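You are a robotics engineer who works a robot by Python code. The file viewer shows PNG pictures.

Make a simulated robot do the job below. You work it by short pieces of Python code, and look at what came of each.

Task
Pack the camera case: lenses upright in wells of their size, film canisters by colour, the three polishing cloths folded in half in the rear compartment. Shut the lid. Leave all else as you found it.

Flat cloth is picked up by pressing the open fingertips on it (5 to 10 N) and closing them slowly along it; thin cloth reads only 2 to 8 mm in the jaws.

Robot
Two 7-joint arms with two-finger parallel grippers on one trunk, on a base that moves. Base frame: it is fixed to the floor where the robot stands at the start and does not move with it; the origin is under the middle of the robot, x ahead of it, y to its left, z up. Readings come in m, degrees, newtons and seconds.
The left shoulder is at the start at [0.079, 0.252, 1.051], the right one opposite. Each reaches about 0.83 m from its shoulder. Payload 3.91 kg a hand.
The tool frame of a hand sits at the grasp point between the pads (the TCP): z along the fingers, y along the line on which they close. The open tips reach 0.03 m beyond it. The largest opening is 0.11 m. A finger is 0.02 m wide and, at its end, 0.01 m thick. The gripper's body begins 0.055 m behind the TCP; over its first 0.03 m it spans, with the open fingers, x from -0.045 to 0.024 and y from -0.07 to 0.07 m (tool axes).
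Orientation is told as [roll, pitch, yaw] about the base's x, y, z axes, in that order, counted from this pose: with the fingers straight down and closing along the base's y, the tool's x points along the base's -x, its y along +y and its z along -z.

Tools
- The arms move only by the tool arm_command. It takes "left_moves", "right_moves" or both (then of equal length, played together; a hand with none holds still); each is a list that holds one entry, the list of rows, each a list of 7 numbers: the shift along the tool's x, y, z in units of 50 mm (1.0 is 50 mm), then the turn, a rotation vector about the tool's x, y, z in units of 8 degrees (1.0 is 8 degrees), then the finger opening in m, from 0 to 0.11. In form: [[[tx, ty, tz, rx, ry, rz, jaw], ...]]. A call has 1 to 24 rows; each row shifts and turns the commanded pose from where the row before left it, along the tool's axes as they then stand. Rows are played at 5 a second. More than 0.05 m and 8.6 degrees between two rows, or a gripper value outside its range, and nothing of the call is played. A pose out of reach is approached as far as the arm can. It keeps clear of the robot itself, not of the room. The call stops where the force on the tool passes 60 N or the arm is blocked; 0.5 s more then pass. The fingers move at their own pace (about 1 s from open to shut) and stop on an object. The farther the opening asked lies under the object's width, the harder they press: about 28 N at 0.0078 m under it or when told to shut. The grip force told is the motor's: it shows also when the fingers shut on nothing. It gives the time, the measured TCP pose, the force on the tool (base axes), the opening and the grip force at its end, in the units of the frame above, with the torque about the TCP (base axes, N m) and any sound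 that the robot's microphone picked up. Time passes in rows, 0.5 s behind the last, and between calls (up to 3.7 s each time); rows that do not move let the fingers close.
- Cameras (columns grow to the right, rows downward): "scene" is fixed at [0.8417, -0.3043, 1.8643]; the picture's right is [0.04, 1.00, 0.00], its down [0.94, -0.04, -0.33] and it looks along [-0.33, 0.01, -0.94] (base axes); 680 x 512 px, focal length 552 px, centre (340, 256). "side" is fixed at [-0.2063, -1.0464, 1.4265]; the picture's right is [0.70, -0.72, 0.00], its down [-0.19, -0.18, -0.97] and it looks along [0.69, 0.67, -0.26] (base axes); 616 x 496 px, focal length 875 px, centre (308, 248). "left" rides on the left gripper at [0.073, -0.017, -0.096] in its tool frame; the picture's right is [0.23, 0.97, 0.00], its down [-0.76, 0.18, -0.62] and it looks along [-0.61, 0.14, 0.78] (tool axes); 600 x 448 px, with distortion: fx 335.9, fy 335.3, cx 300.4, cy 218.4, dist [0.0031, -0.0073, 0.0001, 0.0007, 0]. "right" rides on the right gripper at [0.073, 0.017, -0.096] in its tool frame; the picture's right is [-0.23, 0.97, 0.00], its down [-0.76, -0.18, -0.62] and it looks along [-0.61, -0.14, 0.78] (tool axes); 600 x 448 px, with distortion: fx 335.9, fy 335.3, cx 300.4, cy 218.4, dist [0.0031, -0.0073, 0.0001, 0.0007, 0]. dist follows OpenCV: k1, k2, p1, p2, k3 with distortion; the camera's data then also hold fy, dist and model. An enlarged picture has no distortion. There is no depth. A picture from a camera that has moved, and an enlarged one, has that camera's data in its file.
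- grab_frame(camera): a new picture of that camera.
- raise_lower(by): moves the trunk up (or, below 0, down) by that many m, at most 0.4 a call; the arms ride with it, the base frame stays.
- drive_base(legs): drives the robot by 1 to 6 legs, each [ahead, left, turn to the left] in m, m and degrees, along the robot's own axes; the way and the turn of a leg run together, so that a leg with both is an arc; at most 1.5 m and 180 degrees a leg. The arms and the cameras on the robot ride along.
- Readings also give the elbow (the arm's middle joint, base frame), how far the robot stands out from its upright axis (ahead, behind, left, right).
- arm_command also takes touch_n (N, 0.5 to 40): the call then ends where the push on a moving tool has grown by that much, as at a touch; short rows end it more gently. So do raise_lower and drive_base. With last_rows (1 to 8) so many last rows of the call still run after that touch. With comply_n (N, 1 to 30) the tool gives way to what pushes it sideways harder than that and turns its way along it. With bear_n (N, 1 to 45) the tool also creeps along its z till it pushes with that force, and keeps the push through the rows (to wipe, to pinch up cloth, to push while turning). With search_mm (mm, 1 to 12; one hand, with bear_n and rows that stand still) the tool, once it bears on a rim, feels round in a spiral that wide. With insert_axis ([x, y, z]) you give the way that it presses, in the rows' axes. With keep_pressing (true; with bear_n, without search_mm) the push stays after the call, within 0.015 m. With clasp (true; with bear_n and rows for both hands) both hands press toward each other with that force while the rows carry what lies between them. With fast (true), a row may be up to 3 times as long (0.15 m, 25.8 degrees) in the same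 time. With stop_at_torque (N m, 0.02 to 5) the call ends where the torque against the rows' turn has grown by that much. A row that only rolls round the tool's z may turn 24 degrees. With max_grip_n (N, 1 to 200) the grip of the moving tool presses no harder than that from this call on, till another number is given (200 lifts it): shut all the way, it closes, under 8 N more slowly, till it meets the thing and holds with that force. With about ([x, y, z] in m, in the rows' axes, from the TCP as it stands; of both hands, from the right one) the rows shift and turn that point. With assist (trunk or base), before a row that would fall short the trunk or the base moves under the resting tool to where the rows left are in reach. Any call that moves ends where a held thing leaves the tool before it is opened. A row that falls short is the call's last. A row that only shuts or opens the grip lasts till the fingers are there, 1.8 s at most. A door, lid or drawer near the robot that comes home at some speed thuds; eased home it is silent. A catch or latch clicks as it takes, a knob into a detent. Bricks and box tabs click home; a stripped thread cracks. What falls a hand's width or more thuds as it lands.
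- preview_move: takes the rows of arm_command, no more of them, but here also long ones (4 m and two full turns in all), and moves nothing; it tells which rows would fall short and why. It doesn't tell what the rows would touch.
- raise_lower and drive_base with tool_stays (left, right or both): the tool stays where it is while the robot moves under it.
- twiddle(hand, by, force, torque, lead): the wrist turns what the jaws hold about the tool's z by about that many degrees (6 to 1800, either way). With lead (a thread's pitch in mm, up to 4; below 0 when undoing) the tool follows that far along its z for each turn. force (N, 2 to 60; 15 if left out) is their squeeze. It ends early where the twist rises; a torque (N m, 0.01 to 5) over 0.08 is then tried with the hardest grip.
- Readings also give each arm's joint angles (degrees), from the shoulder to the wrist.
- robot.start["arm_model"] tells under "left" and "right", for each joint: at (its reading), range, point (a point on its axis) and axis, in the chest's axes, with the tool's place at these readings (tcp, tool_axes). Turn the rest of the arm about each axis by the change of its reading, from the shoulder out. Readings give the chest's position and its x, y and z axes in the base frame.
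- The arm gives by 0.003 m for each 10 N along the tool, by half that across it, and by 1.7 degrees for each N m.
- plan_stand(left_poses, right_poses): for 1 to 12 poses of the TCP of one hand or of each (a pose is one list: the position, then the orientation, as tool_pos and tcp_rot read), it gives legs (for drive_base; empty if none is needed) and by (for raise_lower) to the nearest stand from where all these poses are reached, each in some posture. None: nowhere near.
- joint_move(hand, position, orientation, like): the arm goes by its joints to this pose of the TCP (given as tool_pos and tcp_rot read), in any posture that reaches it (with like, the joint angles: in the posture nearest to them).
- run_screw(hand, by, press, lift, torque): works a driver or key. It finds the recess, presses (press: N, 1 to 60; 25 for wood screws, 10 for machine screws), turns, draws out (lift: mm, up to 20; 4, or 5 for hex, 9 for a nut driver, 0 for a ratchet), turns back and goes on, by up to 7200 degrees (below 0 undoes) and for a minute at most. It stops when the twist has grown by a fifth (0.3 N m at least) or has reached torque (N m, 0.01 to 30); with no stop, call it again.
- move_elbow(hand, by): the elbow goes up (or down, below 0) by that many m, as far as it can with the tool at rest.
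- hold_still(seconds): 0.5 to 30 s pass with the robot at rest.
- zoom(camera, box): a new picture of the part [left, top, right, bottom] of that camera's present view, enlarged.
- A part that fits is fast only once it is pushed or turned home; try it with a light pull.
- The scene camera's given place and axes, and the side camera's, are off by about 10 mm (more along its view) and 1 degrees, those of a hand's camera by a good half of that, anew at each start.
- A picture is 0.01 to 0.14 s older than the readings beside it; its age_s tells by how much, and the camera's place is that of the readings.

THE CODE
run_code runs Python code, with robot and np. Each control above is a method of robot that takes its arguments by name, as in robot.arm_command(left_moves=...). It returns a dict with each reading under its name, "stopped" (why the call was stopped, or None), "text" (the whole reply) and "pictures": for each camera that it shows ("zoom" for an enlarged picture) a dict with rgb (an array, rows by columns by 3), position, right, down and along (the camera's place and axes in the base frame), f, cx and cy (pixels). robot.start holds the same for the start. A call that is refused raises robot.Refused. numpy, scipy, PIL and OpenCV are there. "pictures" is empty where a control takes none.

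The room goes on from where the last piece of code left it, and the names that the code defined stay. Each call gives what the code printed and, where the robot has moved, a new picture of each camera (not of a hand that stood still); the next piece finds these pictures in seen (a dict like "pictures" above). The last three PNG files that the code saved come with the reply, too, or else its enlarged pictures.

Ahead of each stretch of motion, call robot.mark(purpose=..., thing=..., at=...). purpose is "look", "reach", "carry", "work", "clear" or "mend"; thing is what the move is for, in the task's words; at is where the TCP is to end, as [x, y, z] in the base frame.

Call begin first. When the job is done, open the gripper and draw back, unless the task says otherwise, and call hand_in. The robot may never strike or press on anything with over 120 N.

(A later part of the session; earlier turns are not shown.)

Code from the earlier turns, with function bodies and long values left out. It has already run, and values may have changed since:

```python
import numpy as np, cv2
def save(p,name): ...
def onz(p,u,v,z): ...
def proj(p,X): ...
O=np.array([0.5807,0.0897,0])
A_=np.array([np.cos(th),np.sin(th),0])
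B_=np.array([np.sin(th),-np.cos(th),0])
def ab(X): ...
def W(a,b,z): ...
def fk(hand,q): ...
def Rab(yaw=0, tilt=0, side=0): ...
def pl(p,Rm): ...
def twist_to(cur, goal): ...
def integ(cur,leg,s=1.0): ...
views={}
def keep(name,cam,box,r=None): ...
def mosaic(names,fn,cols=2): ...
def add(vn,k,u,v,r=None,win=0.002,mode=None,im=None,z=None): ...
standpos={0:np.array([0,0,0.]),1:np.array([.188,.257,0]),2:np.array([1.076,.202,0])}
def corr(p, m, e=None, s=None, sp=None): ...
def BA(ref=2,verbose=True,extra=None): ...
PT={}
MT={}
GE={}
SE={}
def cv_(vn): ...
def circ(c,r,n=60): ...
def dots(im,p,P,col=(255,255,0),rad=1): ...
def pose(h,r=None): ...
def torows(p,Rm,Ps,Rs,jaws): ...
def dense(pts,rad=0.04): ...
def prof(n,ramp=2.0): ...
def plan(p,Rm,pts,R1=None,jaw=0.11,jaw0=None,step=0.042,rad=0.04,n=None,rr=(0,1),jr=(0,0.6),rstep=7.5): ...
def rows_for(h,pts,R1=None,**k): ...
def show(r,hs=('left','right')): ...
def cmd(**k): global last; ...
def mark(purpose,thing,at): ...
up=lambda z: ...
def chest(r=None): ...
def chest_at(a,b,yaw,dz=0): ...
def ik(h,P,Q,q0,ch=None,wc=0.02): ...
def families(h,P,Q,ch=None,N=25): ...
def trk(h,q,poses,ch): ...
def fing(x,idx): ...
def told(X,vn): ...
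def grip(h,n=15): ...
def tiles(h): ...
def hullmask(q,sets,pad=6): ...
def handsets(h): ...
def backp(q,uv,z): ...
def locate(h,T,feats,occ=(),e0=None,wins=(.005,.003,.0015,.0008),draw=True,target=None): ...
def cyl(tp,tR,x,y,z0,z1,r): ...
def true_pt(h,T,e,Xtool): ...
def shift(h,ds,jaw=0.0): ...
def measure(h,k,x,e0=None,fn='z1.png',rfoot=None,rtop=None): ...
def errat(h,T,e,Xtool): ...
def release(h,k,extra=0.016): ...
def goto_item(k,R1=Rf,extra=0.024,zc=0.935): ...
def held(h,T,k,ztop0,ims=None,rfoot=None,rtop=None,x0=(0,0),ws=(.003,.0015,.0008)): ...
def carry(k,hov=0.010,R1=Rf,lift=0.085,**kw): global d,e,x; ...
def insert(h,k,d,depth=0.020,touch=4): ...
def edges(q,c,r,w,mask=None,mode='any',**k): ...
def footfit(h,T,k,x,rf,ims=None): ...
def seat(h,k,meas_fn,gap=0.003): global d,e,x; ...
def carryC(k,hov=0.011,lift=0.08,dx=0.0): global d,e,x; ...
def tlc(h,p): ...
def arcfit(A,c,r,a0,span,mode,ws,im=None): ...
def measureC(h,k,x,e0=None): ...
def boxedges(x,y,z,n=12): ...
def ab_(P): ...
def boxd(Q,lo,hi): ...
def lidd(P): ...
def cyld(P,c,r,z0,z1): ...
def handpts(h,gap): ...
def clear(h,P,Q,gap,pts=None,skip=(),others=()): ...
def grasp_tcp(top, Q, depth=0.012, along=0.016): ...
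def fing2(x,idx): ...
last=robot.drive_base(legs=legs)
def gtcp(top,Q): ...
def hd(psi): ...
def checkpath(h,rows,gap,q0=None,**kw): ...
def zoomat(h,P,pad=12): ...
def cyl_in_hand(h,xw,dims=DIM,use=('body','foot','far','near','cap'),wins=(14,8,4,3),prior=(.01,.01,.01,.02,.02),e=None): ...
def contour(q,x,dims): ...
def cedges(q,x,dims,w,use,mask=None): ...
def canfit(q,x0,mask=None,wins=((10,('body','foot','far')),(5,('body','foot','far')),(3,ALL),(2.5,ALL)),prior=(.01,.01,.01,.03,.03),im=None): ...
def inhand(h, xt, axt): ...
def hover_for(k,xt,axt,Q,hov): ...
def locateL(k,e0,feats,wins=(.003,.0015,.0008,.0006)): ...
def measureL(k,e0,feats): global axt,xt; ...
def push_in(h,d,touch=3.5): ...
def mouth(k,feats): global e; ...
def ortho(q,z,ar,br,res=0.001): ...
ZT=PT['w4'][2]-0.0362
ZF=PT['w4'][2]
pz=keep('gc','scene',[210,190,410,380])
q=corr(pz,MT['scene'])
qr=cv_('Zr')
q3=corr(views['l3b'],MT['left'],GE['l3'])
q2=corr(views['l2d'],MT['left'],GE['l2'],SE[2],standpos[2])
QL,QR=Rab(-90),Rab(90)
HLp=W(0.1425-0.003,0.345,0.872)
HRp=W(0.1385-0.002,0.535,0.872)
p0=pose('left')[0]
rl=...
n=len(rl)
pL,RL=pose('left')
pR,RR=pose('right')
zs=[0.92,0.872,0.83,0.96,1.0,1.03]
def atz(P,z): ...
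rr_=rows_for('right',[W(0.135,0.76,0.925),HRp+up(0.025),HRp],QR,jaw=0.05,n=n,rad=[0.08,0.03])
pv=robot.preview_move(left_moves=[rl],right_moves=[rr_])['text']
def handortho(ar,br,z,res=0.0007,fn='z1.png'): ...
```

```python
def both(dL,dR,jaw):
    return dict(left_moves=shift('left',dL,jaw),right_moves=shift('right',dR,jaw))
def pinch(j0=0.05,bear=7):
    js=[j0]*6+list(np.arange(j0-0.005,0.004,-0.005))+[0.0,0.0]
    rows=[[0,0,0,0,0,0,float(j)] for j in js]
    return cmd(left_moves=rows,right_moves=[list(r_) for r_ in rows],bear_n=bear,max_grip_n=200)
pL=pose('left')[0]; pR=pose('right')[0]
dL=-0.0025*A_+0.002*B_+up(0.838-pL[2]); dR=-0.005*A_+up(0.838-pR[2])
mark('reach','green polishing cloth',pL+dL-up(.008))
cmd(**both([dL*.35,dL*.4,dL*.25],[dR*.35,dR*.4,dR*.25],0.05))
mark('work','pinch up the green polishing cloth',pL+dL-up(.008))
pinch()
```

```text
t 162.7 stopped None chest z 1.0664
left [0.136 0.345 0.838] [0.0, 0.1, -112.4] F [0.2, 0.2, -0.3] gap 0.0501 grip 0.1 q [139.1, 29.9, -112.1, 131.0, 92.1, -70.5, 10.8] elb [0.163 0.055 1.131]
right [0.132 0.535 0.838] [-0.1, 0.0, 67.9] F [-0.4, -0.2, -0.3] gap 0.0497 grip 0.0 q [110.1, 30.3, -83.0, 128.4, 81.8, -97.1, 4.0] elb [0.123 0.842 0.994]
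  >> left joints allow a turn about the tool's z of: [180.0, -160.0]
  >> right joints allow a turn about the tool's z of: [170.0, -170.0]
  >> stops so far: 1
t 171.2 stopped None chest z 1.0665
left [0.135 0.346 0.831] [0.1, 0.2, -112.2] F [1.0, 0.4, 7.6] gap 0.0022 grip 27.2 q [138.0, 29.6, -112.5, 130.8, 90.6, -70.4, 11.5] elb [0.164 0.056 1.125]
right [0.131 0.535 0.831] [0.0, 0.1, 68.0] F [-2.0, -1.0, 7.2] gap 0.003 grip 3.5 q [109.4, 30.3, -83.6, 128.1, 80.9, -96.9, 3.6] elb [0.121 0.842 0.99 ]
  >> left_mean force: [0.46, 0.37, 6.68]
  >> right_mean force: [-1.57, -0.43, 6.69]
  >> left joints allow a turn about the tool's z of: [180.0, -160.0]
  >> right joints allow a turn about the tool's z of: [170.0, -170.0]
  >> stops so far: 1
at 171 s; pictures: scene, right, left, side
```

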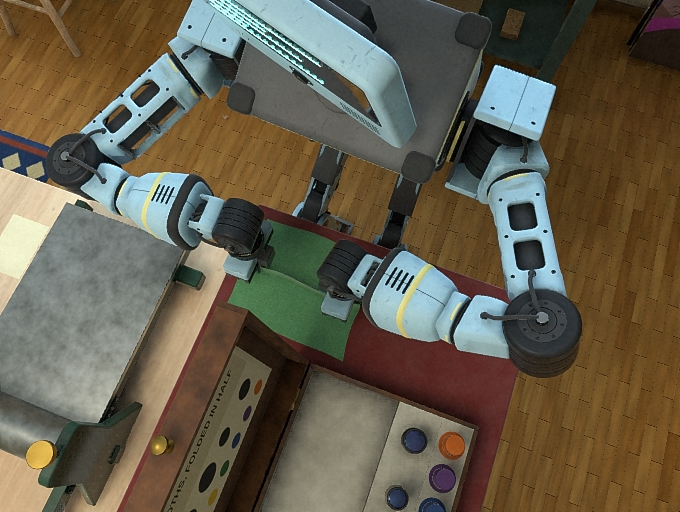

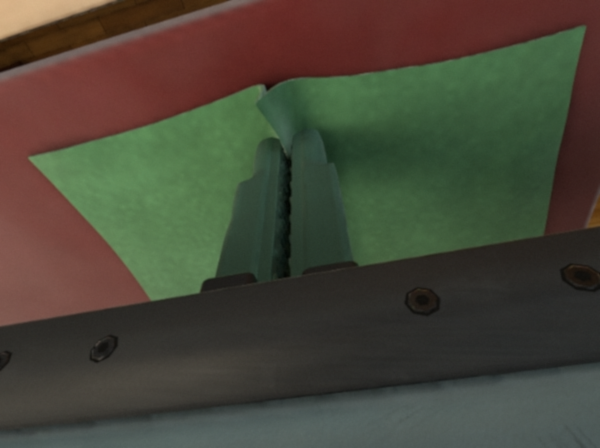

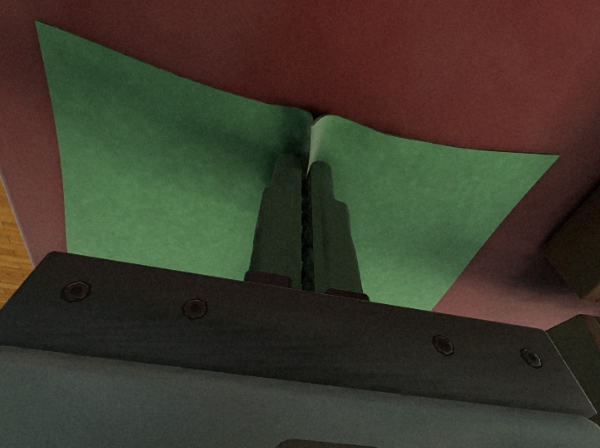

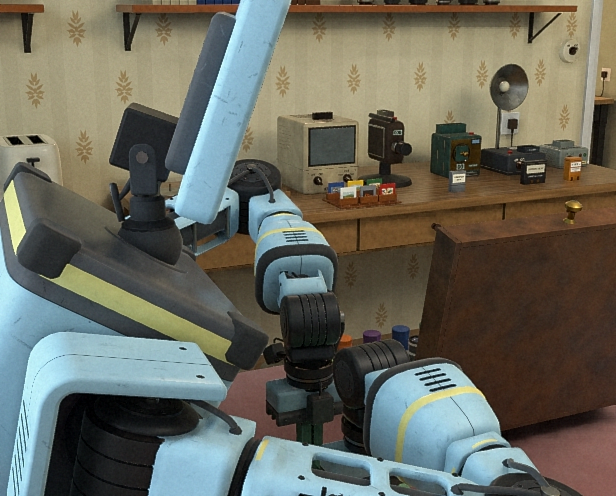

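```python
z0=[[0,0,0,0,0,0,0.0]]
cmd(left_moves=z0,right_moves=[list(z0[0])])
assert last['left_gripper_force']>15 and last['right_gripper_force']>15
def pair(wL,wR,QL_=None,QR_=None,step=0.03,jaw=0.0,rad=0.04,n=None,**k):
    a=rows_for('left',wL,QL_,jaw=jaw,step=step,rad=rad,n=n,**k); b=rows_for('right',wR,QR_,jaw=jaw,step=step,rad=rad,n=n,**k); m=max(len(a),len(b))
    return dict(left_moves=rows_for('left',wL,QL_,jaw=jaw,rad=rad,n=m,**k),right_moves=rows_for('right',wR,QR_,jaw=jaw,rad=rad,n=m,**k))
pL=pose('left')[0]; pR=pose('right')[0]
mark('carry','green polishing cloth, folding over its middle line',atz(pL,1.02))
cmd(**pair([atz(pL,1.02)],[atz(pR,1.02)],step=0.02))
```

```text
t 171.5 stopped None chest z 1.0665
left [0.135 0.346 0.831] [0.1, 0.2, -112.2] F [1.0, 0.7, 7.4] gap 0.0022 grip 28.2 q [138.0, 29.6, -112.5, 130.8, 90.6, -70.4, 11.5] elb [0.164 0.056 1.125]
right [0.131 0.535 0.831] [0.0, 0.1, 68.0] F [-1.8, -0.8, 7.5] gap 0.003 grip 2.5 q [109.4, 30.3, -83.6, 128.1, 80.9, -96.9, 3.6] elb [0.121 0.842 0.99 ]
  >> left_mean force: [0.89, 0.45, 7.45]
  >> right_mean force: [-1.97, -0.72, 7.37]
  >> left joints allow a turn about the tool's z of: [180.0, -160.0]
  >> right joints allow a turn about the tool's z of: [170.0, -170.0]
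  >> stops so far: 1
Traceback (most recent call last):
  File "code79", line 4, in <module>
    assert last['left_gripper_force']>15 and last['right_gripper_force']>15
           ^^^^^^^^^^^^^^^^^^^^^^^^^^^^^^^^^^^^^^^^^^^^^^^^^^^^^^^^^^^^^^^^
AssertionError
at 172 s; pictures: scene, side
```

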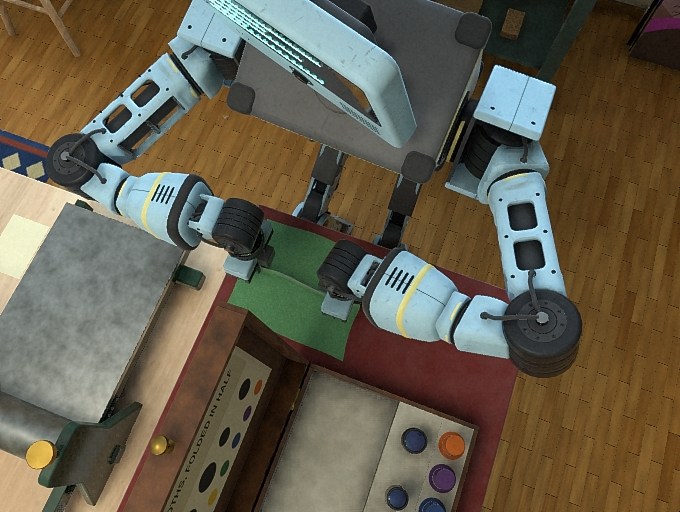

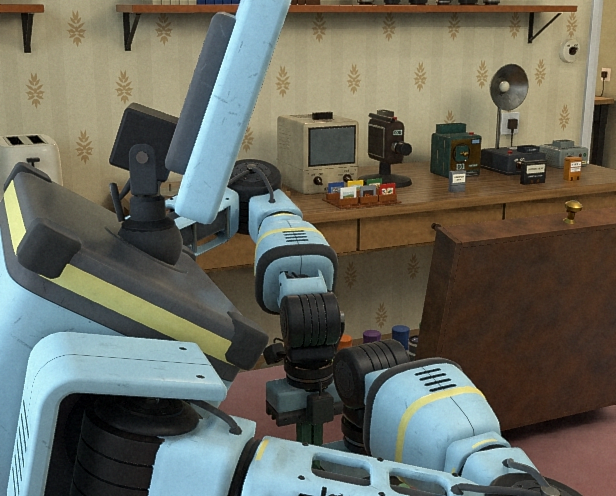

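```python
cmd(right_moves=[[0,0,0,0,0,0,0.0]],max_grip_n=200)
print(last['text'])
save(keep('tmp','right',[200,60,400,260]),'z1.png')
```

```text
t 171.8 stopped None chest z 1.0665
right [0.131 0.535 0.831] [0.0, 0.1, 68.0] F [-2.0, -0.7, 7.2] gap 0.003 grip 3.0 q [109.4, 30.3, -83.6, 128.1, 80.9, -96.9, 3.6] elb [0.121 0.842 0.99 ]
  >> left_mean force: [0.91, 0.44, 7.43]
  >> right_mean force: [-1.9, -0.77, 7.35]
  >> right joints allow a turn about the tool's z of: [170.0, -170.0]
  >> stops so far: 1
time_s: 171.8
left_tool_pos: [0.5767, -0.2814, 0.8312]
left_tcp_rot: [0.1, 0.2, -112.2]
left_force: [0.9, 0.4, 7.3]
left_mean force: [0.91, 0.44, 7.43]
left_moment: [0.09, -0.02, -0.03]
left_finger_gap: 0.0022
left_gripper_force: 27.9
left_joint angles: [138.0, 29.6, -112.5, 130.8, 90.6, -70.4, 11.5]
left_elbow: [0.712, -0.0239, 1.125]
right_tool_pos: [0.502, -0.4553, 0.8314]
right_tcp_rot: [0.0, 0.1, 68.0]
right_force: [-2.0, -0.7, 7.2]
right_mean force: [-1.9, -0.77, 7.35]
right_moment: [-0.02, 0.07, -0.01]
right_finger_gap: 0.003
right_gripper_force: 3.0
right_joint angles: [109.4, 30.3, -83.6, 128.1, 80.9, -96.9, 3.6]
right_elbow: [0.378, -0.736, 0.9903]
right joints allow a turn about the tool's z of: [170.0, -170.0]
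trunk travel left (down, up): [-0.318, 0.197]
robot x, y, heading: [0.2079, -0.2225, -25.1]
stands out: [0.44, 0.31, 0.46, 0.46]
chest position: [0.2622, -0.2465, 1.0665]
chest axes: [[0.7629, -0.3575, -0.5387], [0.4243, 0.9055, 0.0], [0.4878, -0.2286, 0.8425]]
stops so far: 1
at 172 s; pictures: scene, side, z1.png
```

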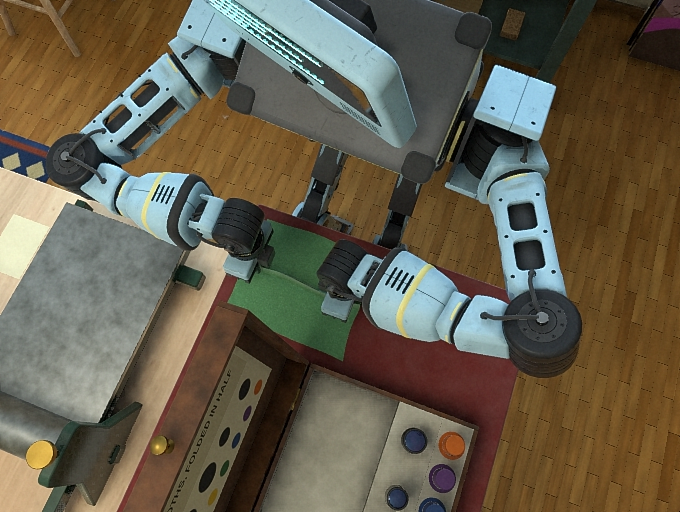

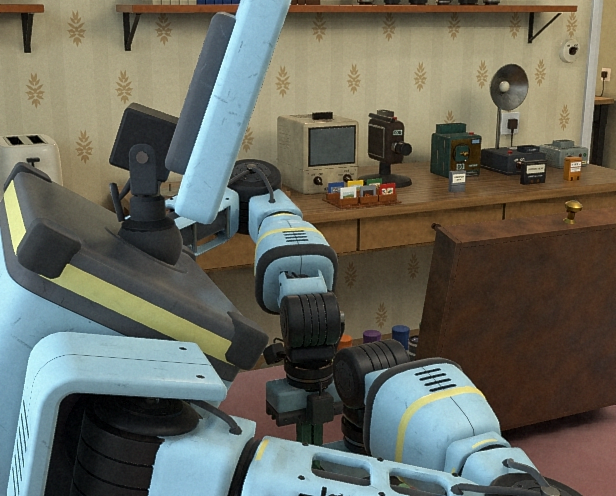

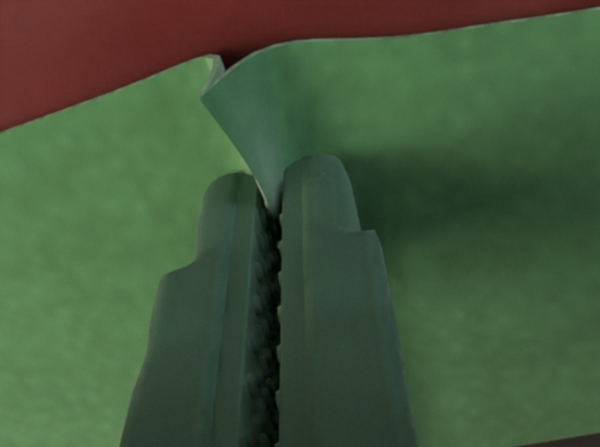

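```python
mark('mend','green polishing cloth, firm grip',pose('right')[0])
cmd(right_moves=[[0,0,0,0,0,0,0.009],[0,0,0,0,0,0,0.0],[0,0,0,0,0,0,0.0]])
save(keep('tmp','right',[200,60,400,260]),'z1.png')
```

```text
t 178.3 stopped None chest z 1.0665
right [0.131 0.535 0.832] [0.0, 0.1, 67.9] F [-0.2, 0.1, -0.3] gap 0.0026 grip 5.4 q [109.4, 30.2, -83.5, 128.3, 80.9, -97.0, 3.8] elb [0.122 0.841 0.99 ]
  >> left_mean force: [0.28, 0.45, 5.65]
  >> right_mean force: [-0.06, -0.17, -0.29]
  >> right joints allow a turn about the tool's z of: [170.0, -170.0]
  >> stops so far: 1
at 178 s; pictures: scene, side, z1.png
```

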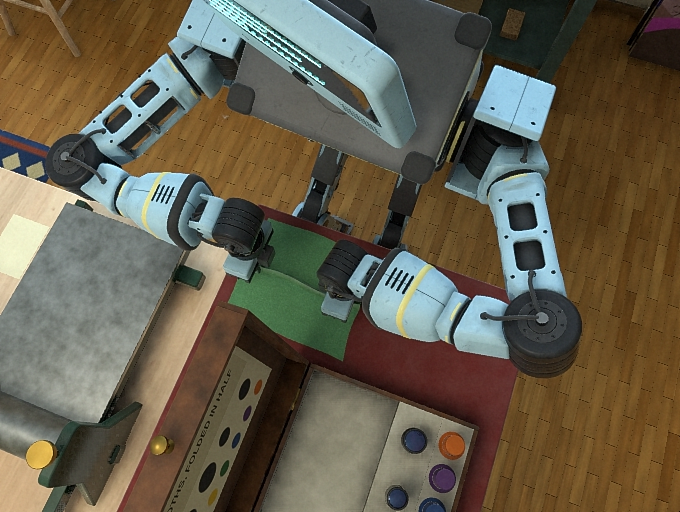

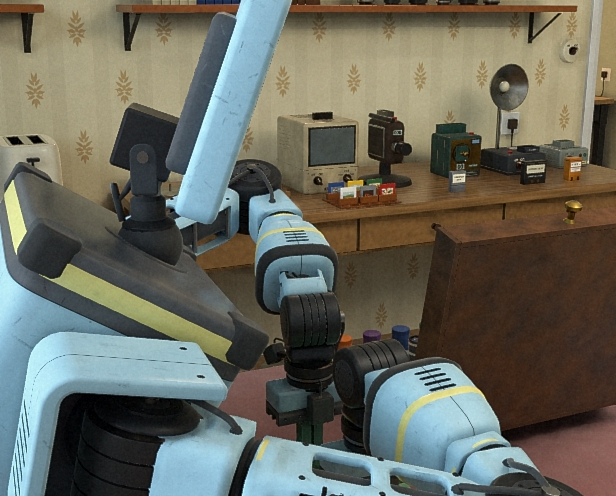

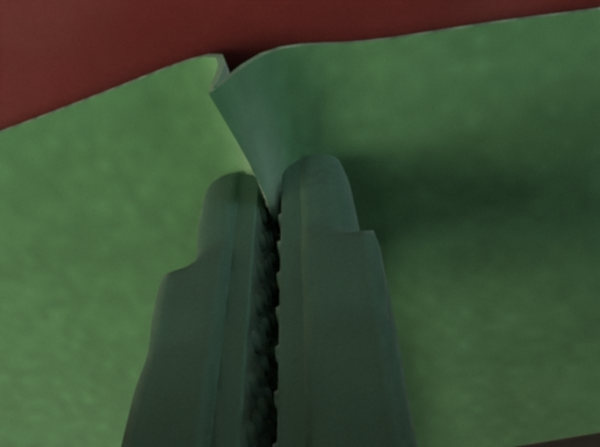

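```python
def pair(wL,wR,QL_=None,QR_=None,step=0.03,jaw=0.0,rad=0.04,n=None,**k):
    a=rows_for('left',wL,QL_,jaw=jaw,step=step,rad=rad,n=n,**k); b=rows_for('right',wR,QR_,jaw=jaw,step=step,rad=rad,n=n,**k); m=max(len(a),len(b))
    return dict(left_moves=rows_for('left',wL,QL_,jaw=jaw,rad=rad,n=m,**k),right_moves=rows_for('right',wR,QR_,jaw=jaw,rad=rad,n=m,**k))
pL=pose('left')[0]; pR=pose('right')[0]
mark('carry','green polishing cloth, folding over its middle line',atz(pL,1.02))
cmd(**pair([atz(pL,1.02)],[atz(pR,1.02)],step=0.02))
```

```text
t 181.2 stopped None chest z 1.0662
left [0.135 0.344 1.018] [-0.1, 0.3, -112.2] F [-0.3, -0.5, -0.4] gap 0.0022 grip 28.1 q [152.6, 33.3, -91.6, 124.0, 119.1, -88.7, 2.9] elb [0.126 0.037 1.202]
right [0.132 0.535 1.017] [0.0, 0.3, 68.0] F [-0.2, 0.1, -0.4] gap 0.0026 grip 5.7 q [137.5, 29.1, -76.4, 121.6, 112.4, -100.6, 3.0] elb [0.12  0.836 1.141]
  >> left joints allow a turn about the tool's z of: [180.0, -170.0]
  >> right joints allow a turn about the tool's z of: [180.0, -180.0]
  >> stops so far: 1
at 181 s; pictures: scene, right, left, side
```

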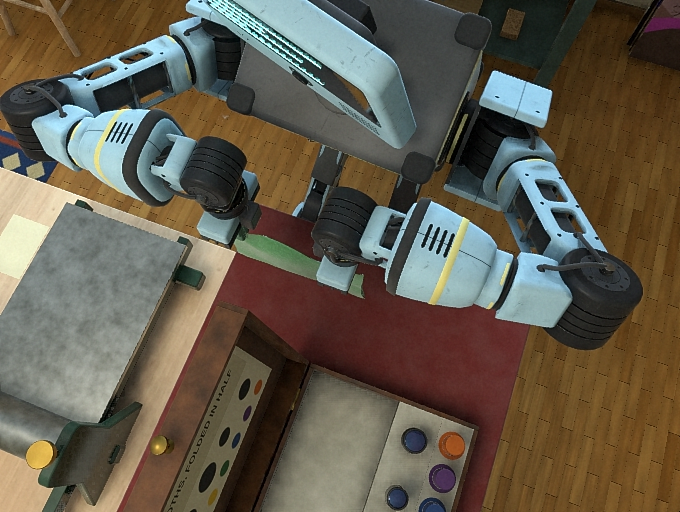

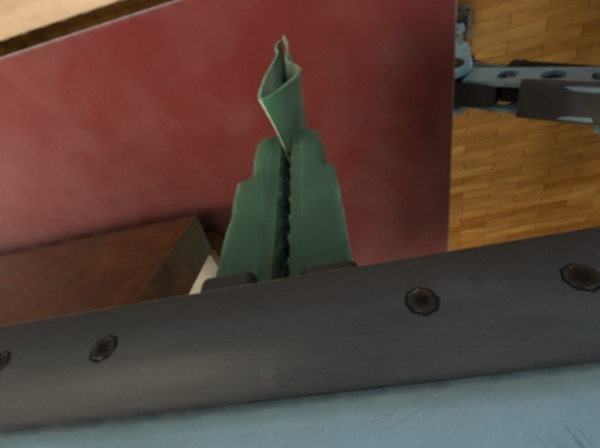

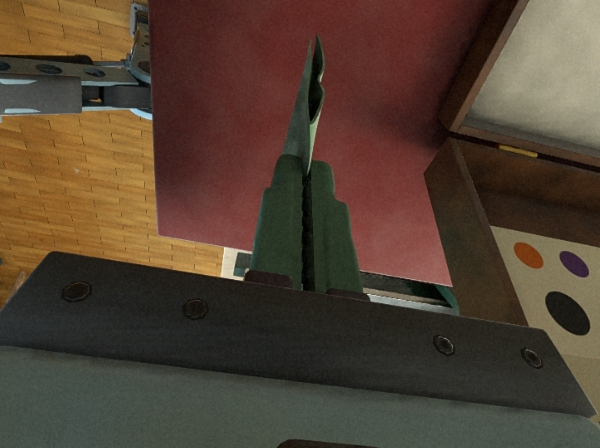

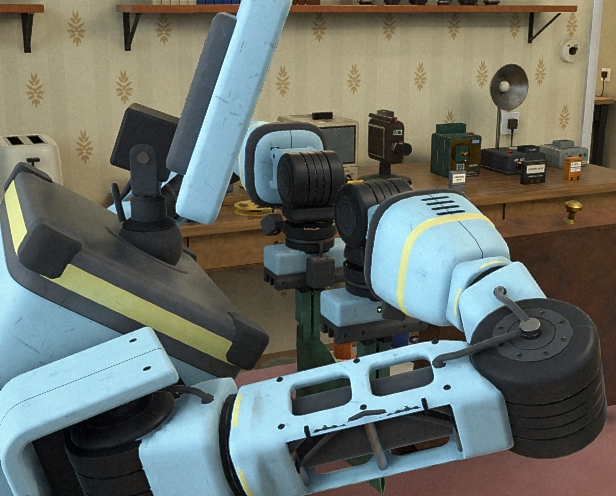

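```python
cur=last['robot x, y, heading']; M=W(-0.23,-0.23,0); Fg=W(0.467,-0.275,0)
g1=[M[0],M[1],-67.0]; g2=[Fg[0],Fg[1],-112.0]
legs=[twist_to(cur,g1),twist_to(g1,g2)]; print(legs)
mark('carry','green polishing cloth to the rear compartment',W(0.56,0.09,1.02))
last=robot.drive_base(legs=legs); show(last); q=last['robot x, y, heading']; print(q,ab([q[0],q[1],0]))
save(keep('tmp','side',[260,180,500,400]),'z1.png')
```

```text
[[-0.27590604445179284, 0.6149853691538034, -41.900000000000006], [0.23104858474042736, 0.6784688946075008, -45.0]]
t 193.1 stopped None chest z 1.0662
left [0.563 0.111 1.018] [-0.1, 0.2, 159.9] F [-0.4, -0.2, -0.3] gap 0.0022 grip 27.9 q [152.6, 33.2, -91.7, 123.9, 119.1, -88.7, 2.9] elb [0.869 0.091 1.202]
right [0.373 0.113 1.017] [0.0, 0.3, -19.9] F [0.2, 0.0, -0.5] gap 0.0026 grip 5.7 q [137.5, 29.0, -76.4, 121.6, 112.3, -100.6, 3.0] elb [0.072 0.112 1.141]
  >> stops so far: 1
[1.1041, 0.149, -113.1] [ 0.463 -0.251  0.   ]
at 194 s; pictures: scene, right, left, side, z1.png
```

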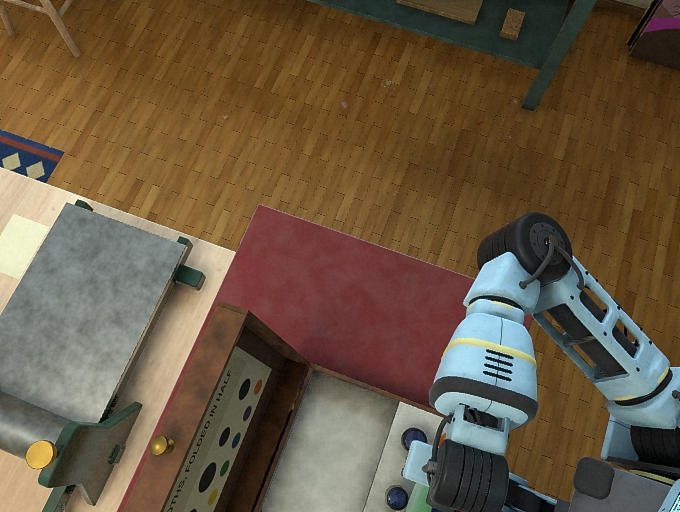

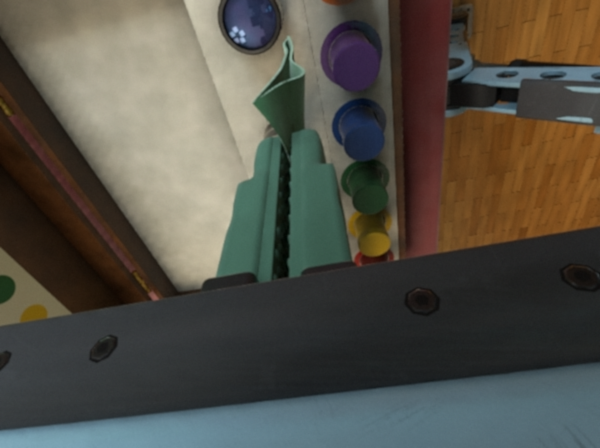

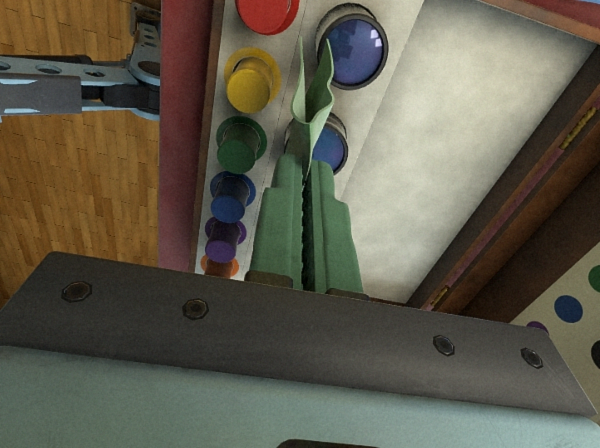

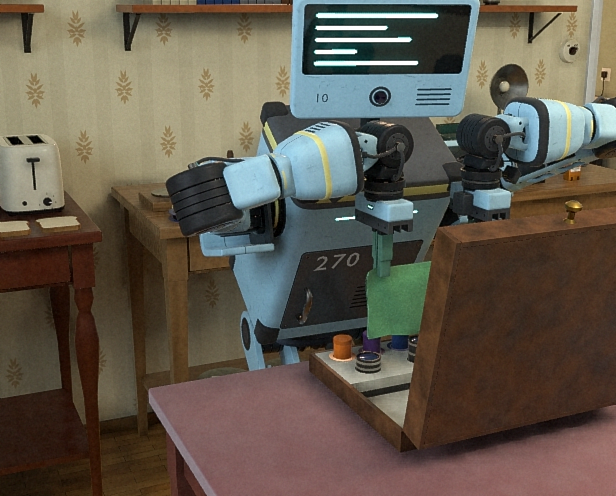

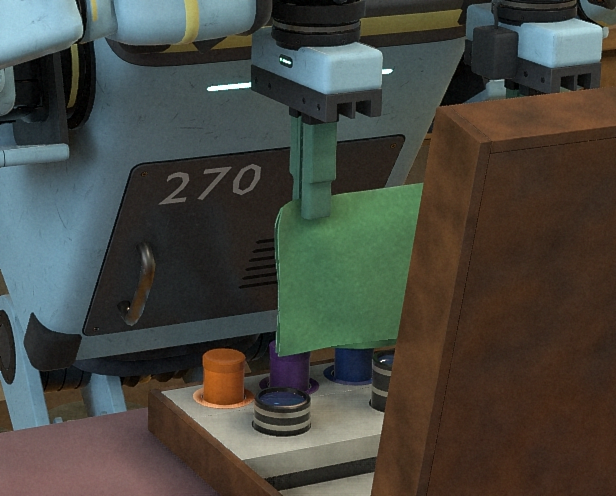

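```python
pL=pose('left')[0]; pR=pose('right')[0]; aL,aR=0.563,0.373
def bz(pts): return [W(aL,b-0.001,z) for b,z in pts],[W(aR,b+0.001,z) for b,z in pts]
mv=pair(*bz([(0.27,1.018),(0.337,0.99),(0.337,0.957)]),step=0.025,rad=[0.05,0.02])
checkpath('left',mv['left_moves'],0.003); checkpath('right',mv['right_moves'],0.003)
pv=robot.preview_move(left_moves=[mv['left_moves']],right_moves=[mv['right_moves']])['text']; print(pv); assert pv.startswith('every')
mark('carry','green polishing cloth to the rear compartment',W(aL,0.337,0.957))
cmd(**mv)
```

```text
worst {'lid': 8, 'tab': 130, 'case': 90, 'items': 116, 'arm': 40, 'ik': 0, 'lim': 19} end q [137.  21. -97.  78. 104. -92. -31.]
worst {'lid': 6, 'tab': 130, 'case': 90, 'items': 121, 'arm': 38, 'ik': 0, 'lim': 20} end q [137.  17. -97.  74. 104. -92. -37.]
every row is in reach
t 197.1 stopped None chest z 1.0665
left [0.562 0.336 0.957] [-0.3, 0.2, 159.9] F [-2.3, 0.9, -0.4] gap 0.0022 grip 28.6 q [138.3, 21.0, -98.8, 77.6, 105.0, -90.5, -31.5] elb [0.803 0.144 1.138]
right [0.373 0.338 0.956] [0.2, 0.2, -19.8] F [1.7, -0.4, -0.4] gap 0.0026 grip 5.2 q [131.1, 17.0, -87.5, 73.5, 96.5, -97.4, -36.3] elb [0.138 0.144 1.105]
  >> left joints allow a turn about the tool's z of: [140.0, -210.0]
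  >> right joints allow a turn about the tool's z of: [210.0, -130.0]
  >> stops so far: 1
at 197 s; pictures: scene, right, left, side
```

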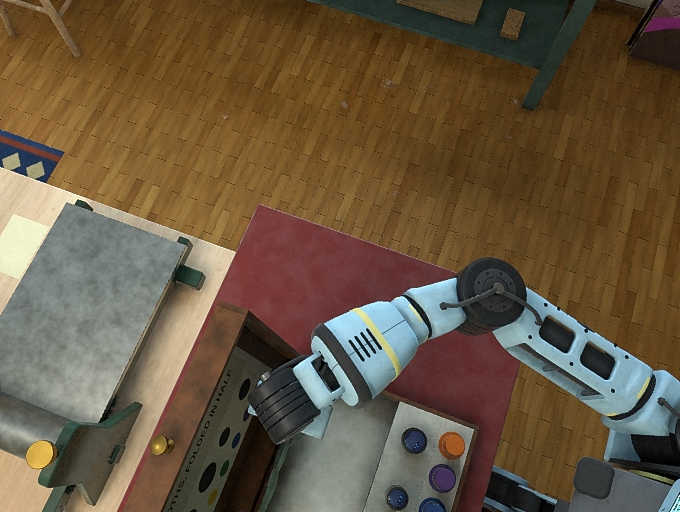

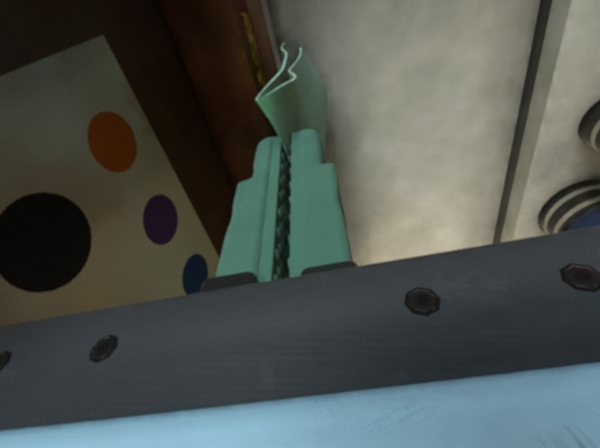

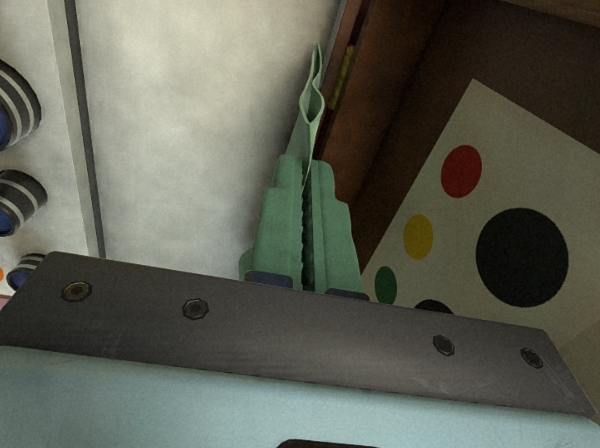

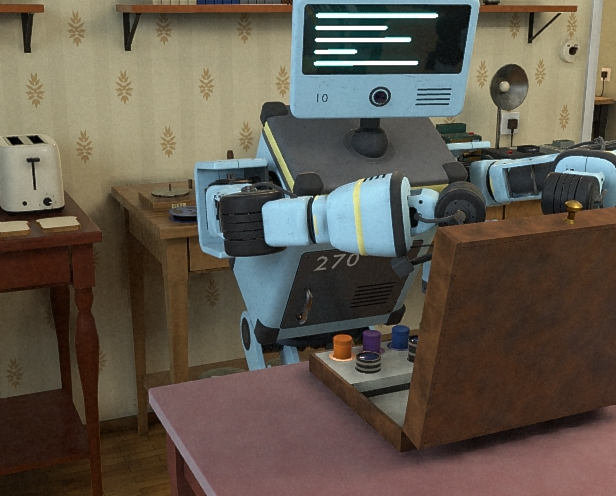

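```python
aL,aR=0.561,0.374
mv=pair(*bz([(0.332,0.948),(0.314,0.937),(0.236,0.860),(0.222,0.848)]),step=0.011,rad=0.01)
print(len(mv['left_moves'])); checkpath('left',mv['left_moves'],0.003); checkpath('right',mv['right_moves'],0.003)
mark('carry','green polishing cloth, laid folded in the rear compartment',W(aL,0.222,0.848))
cmd(**mv)
```

```text
17
worst {'lid': 8, 'tab': 21, 'case': -19, 'items': 31, 'arm': 40, 'ik': 0, 'lim': 24} end q [127.  31. -98. 109.  92. -84.  -9.]
worst {'lid': 6, 'tab': 21, 'case': -19, 'items': 43, 'arm': 38, 'ik': 0, 'lim': 23} end q [127.  27. -98. 106.  92. -83. -14.]
t 201.7 stopped None chest z 1.065
left [0.561 0.221 0.847] [-0.1, 0.1, 159.9] F [0.2, 0.4, 1.0] gap 0.0022 grip 28.5 q [133.0, 29.6, -105.2, 109.3, 95.3, -77.8, -9.1] elb [0.851 0.135 1.1  ]
right [0.373 0.223 0.849] [0.1, 0.3, -20.0] F [-0.3, 0.3, 0.0] gap 0.0026 grip 5.7 q [123.0, 27.4, -93.0, 106.2, 89.4, -87.5, -14.3] elb [0.08  0.129 1.054]
  >> left joints allow a turn about the tool's z of: [160.0, -180.0]
  >> right joints allow a turn about the tool's z of: [180.0, -150.0]
  >> stops so far: 1
at 202 s; pictures: scene, right, left, side
```

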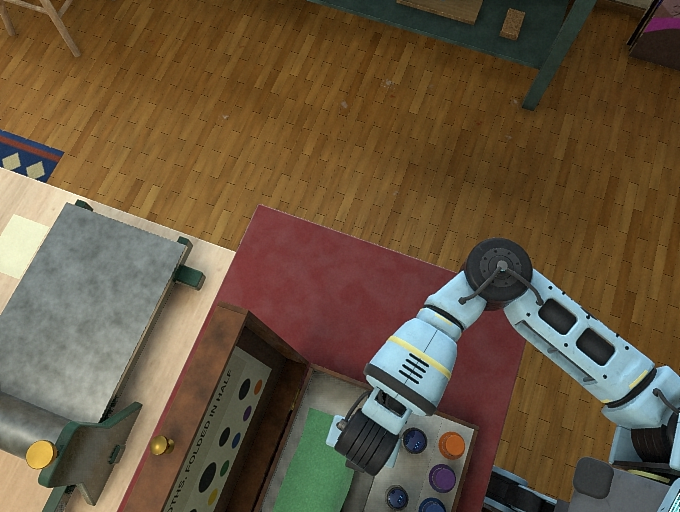

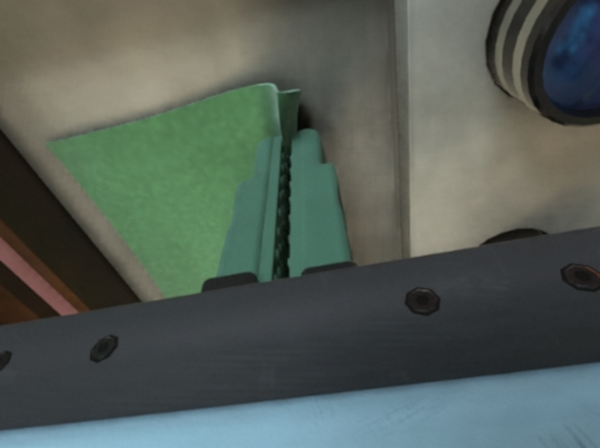

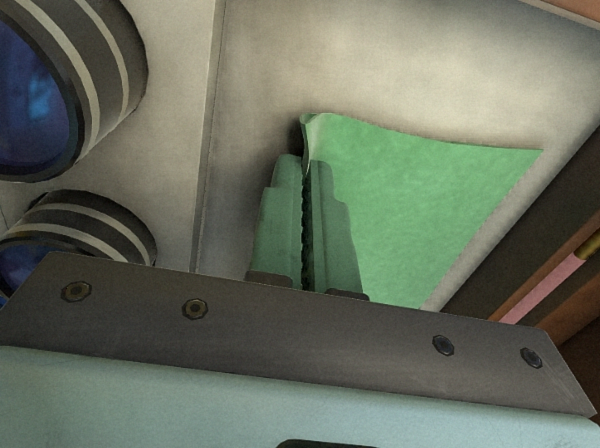

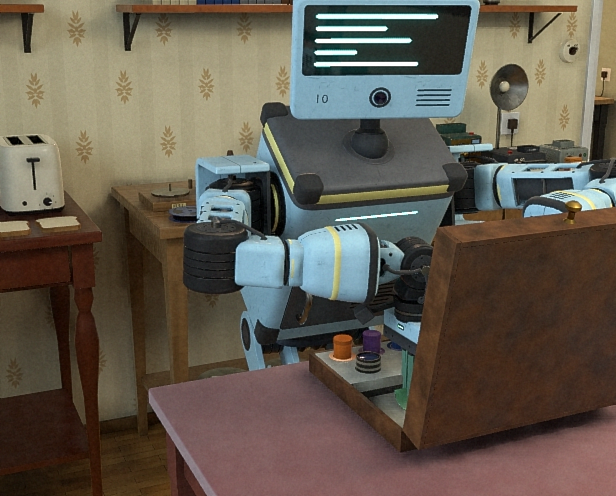

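```python
def letgo(zend=0.925,bend=0.14):
    pL=pose('left')[0]; mark('clear','polishing cloth',W(aL,bend,zend))
    d1=-0.007*B_+up(0.001)
    cmd(**both([d1*.5,d1*.5],[d1*.5,d1*.5],0.018))
    b0=ab(pose('left')[0])[1]
    mv=pair(*bz([(b0-0.004,0.88),(b0-0.005,zend+0.005),(bend,zend)]),step=0.025,rad=[0.01,0.02],jaw=0.05,jaw0=0.018,jr=(0.4,1))
    cmd(**mv)
letgo()
handortho((.25,.70),(.1,.40),0.812,res=0.0007)
save(ortho(corr(keep('tmp','scene',[240,340,480,512]),MT['scene']),0.812,(.25,.6),(.1,.4),.0006),'z2.png')
```

```text
t 202.6 stopped None chest z 1.065
left [0.561 0.214 0.848] [-0.1, 0.1, 159.9] F [-0.3, 0.1, 0.3] gap 0.0182 grip 0.1 q [133.1, 30.0, -105.1, 110.9, 95.1, -77.8, -7.8] elb [0.852 0.133 1.101]
right [0.373 0.216 0.85 ] [0.1, 0.3, -20.0] F [-0.5, 0.3, -0.3] gap 0.0175 grip 0.1 q [123.0, 27.7, -92.9, 107.7, 89.4, -87.7, -13.1] elb [0.079 0.128 1.054]
  >> left joints allow a turn about the tool's z of: [160.0, -180.0]
  >> right joints allow a turn about the tool's z of: [180.0, -150.0]
  >> stops so far: 1
t 204.6 stopped None chest z 1.0669
left [0.561 0.138 0.925] [0.2, 0.1, 159.9] F [-0.2, -0.3, 0.0] gap 0.0502 grip 0.1 q [141.9, 32.8, -98.9, 125.1, 104.1, -82.4, 3.2] elb [0.867 0.116 1.149]
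right [0.374 0.14  0.925] [-0.1, 0.5, -20.0] F [-0.3, 0.3, -0.3] gap 0.0497 grip 0.1 q [130.1, 29.8, -86.8, 122.3, 99.2, -92.8, -0.2] elb [0.068 0.12  1.098]
  >> left joints allow a turn about the tool's z of: [170.0, -180.0]
  >> right joints allow a turn about the tool's z of: [180.0, -170.0]
  >> stops so far: 1
at 205 s; pictures: scene, right, left, side, z1.png, z2.png
```

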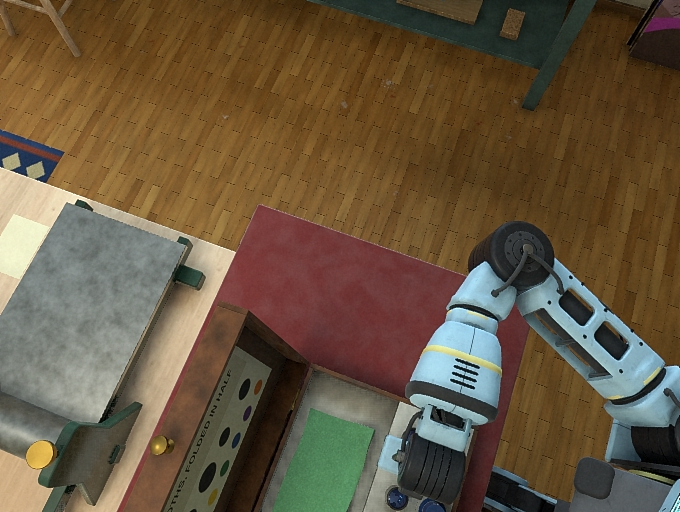

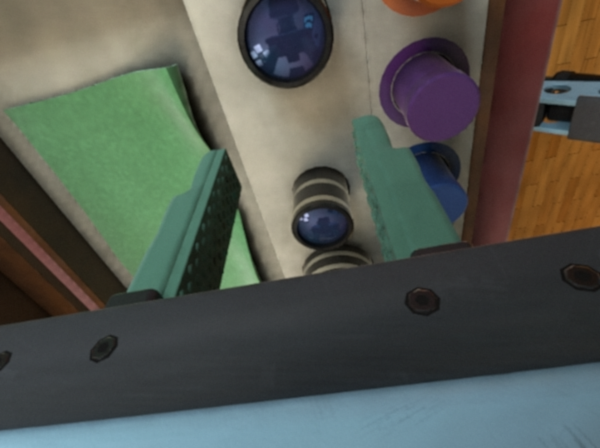

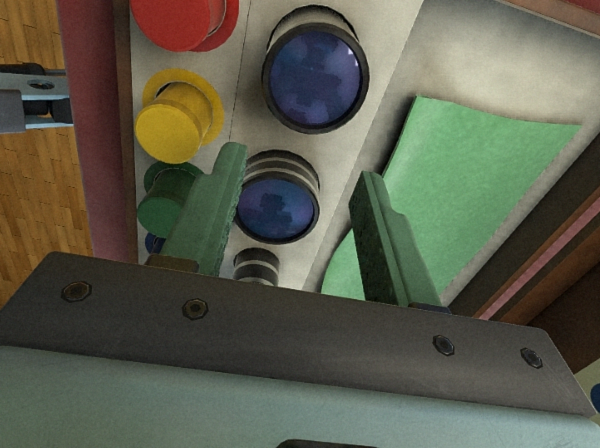

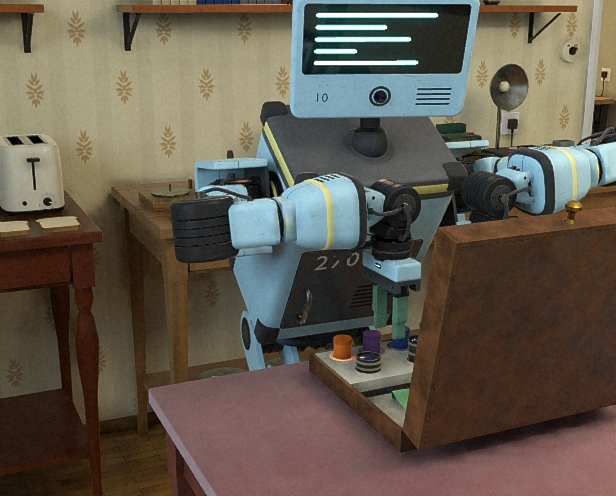

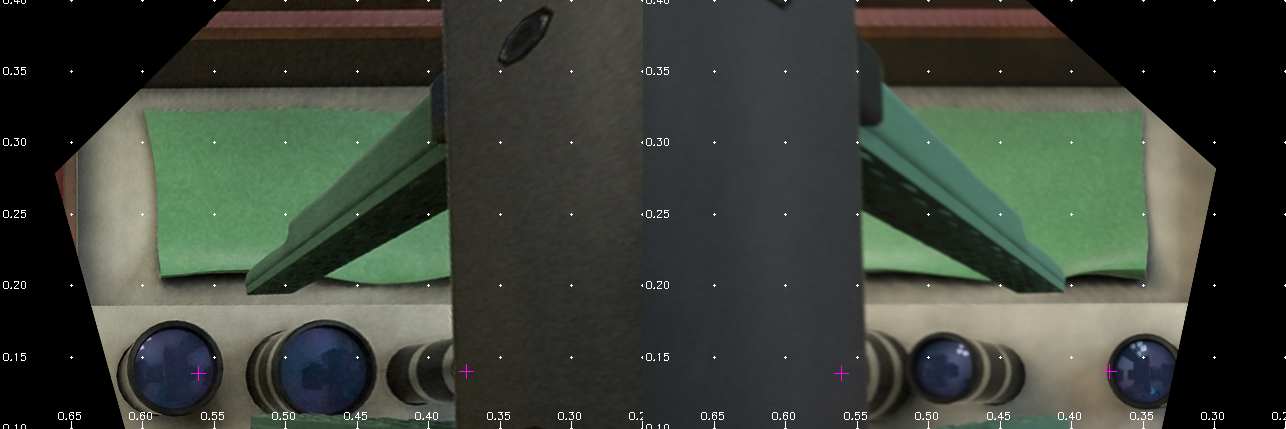

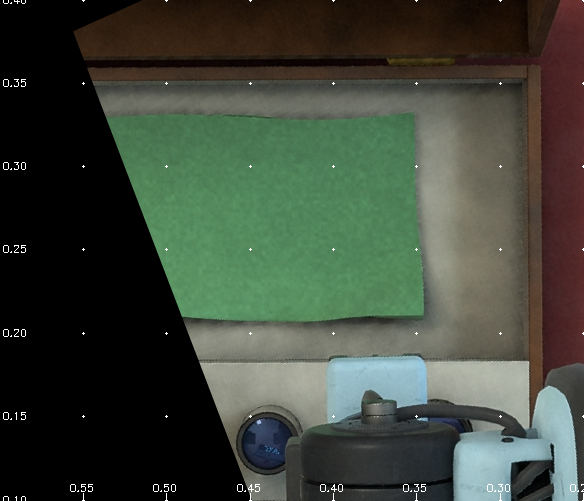

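```python
Yg=W(0.797,-0.28,0); leg=twist_to(last['robot x, y, heading'],[Yg[0],Yg[1],-112.0]); print(leg)
mark('reach','yellow polishing cloth',W(0.89,0.135,0.872))
last=robot.drive_base(legs=[leg]); show(last); q=last['robot x, y, heading']; print(q,ab([q[0],q[1],0]))
QL,QR=Rab(180),Rab(0)
assert abs(ab(pose('right')[0])[0]-0.705)<0.025
mv=pair([W(0.89,0.135,0.88)],[W(0.70,0.135,0.88)],QL,QR,jaw=0.05,step=0.025)
checkpath('right',mv['right_moves'],0.05)
cmd(**mv)
handortho((.62,.98),(-.05,.33),0.802)
```

```text
[-0.0321378212290082, 0.33386105657863296, 1.0999999999999943]
t 208.2 stopped None chest z 1.0668
left [0.903 0.109 0.925] [0.1, 0.2, 160.8] F [-0.5, -0.1, 0.0] gap 0.0502 grip 0.1 q [141.8, 32.7, -98.9, 125.0, 104.1, -82.4, 3.0] elb [1.208 0.081 1.149]
right [0.715 0.114 0.925] [0.0, 0.5, -19.1] F [-0.8, 0.1, -0.6] gap 0.0497 grip 0.1 q [130.1, 29.8, -86.8, 122.2, 99.2, -92.9, -0.3] elb [0.41  0.097 1.097]
  >> stops so far: 1
[1.4294, 0.0485, -112.1] [ 0.802 -0.28   0.   ]
worst {'lid': 189, 'tab': 53, 'case': 37, 'items': 68, 'arm': 218, 'ik': 0, 'lim': 22} end q [131.  32. -96. 121.  95. -85.  -3.]
t 209.5 stopped None chest z 1.0668
left [0.89  0.135 0.879] [-0.1, 0.2, 158.1] F [0.1, 0.2, -0.2] gap 0.0502 grip 0.0 q [135.9, 29.6, -102.0, 119.7, 97.6, -79.9, -1.5] elb [1.192 0.097 1.12 ]
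right [0.7   0.135 0.879] [0.2, 0.2, -21.9] F [-0.1, 0.3, -0.2] gap 0.0497 grip 0.0 q [125.1, 32.6, -90.2, 120.5, 92.6, -90.1, -2.4] elb [0.395 0.094 1.069]
  >> left joints allow a turn about the tool's z of: [170.0, -190.0]
  >> right joints allow a turn about the tool's z of: [170.0, -170.0]
  >> stops so far: 1
at 209 s; pictures: scene, right, left, side, z1.png
```

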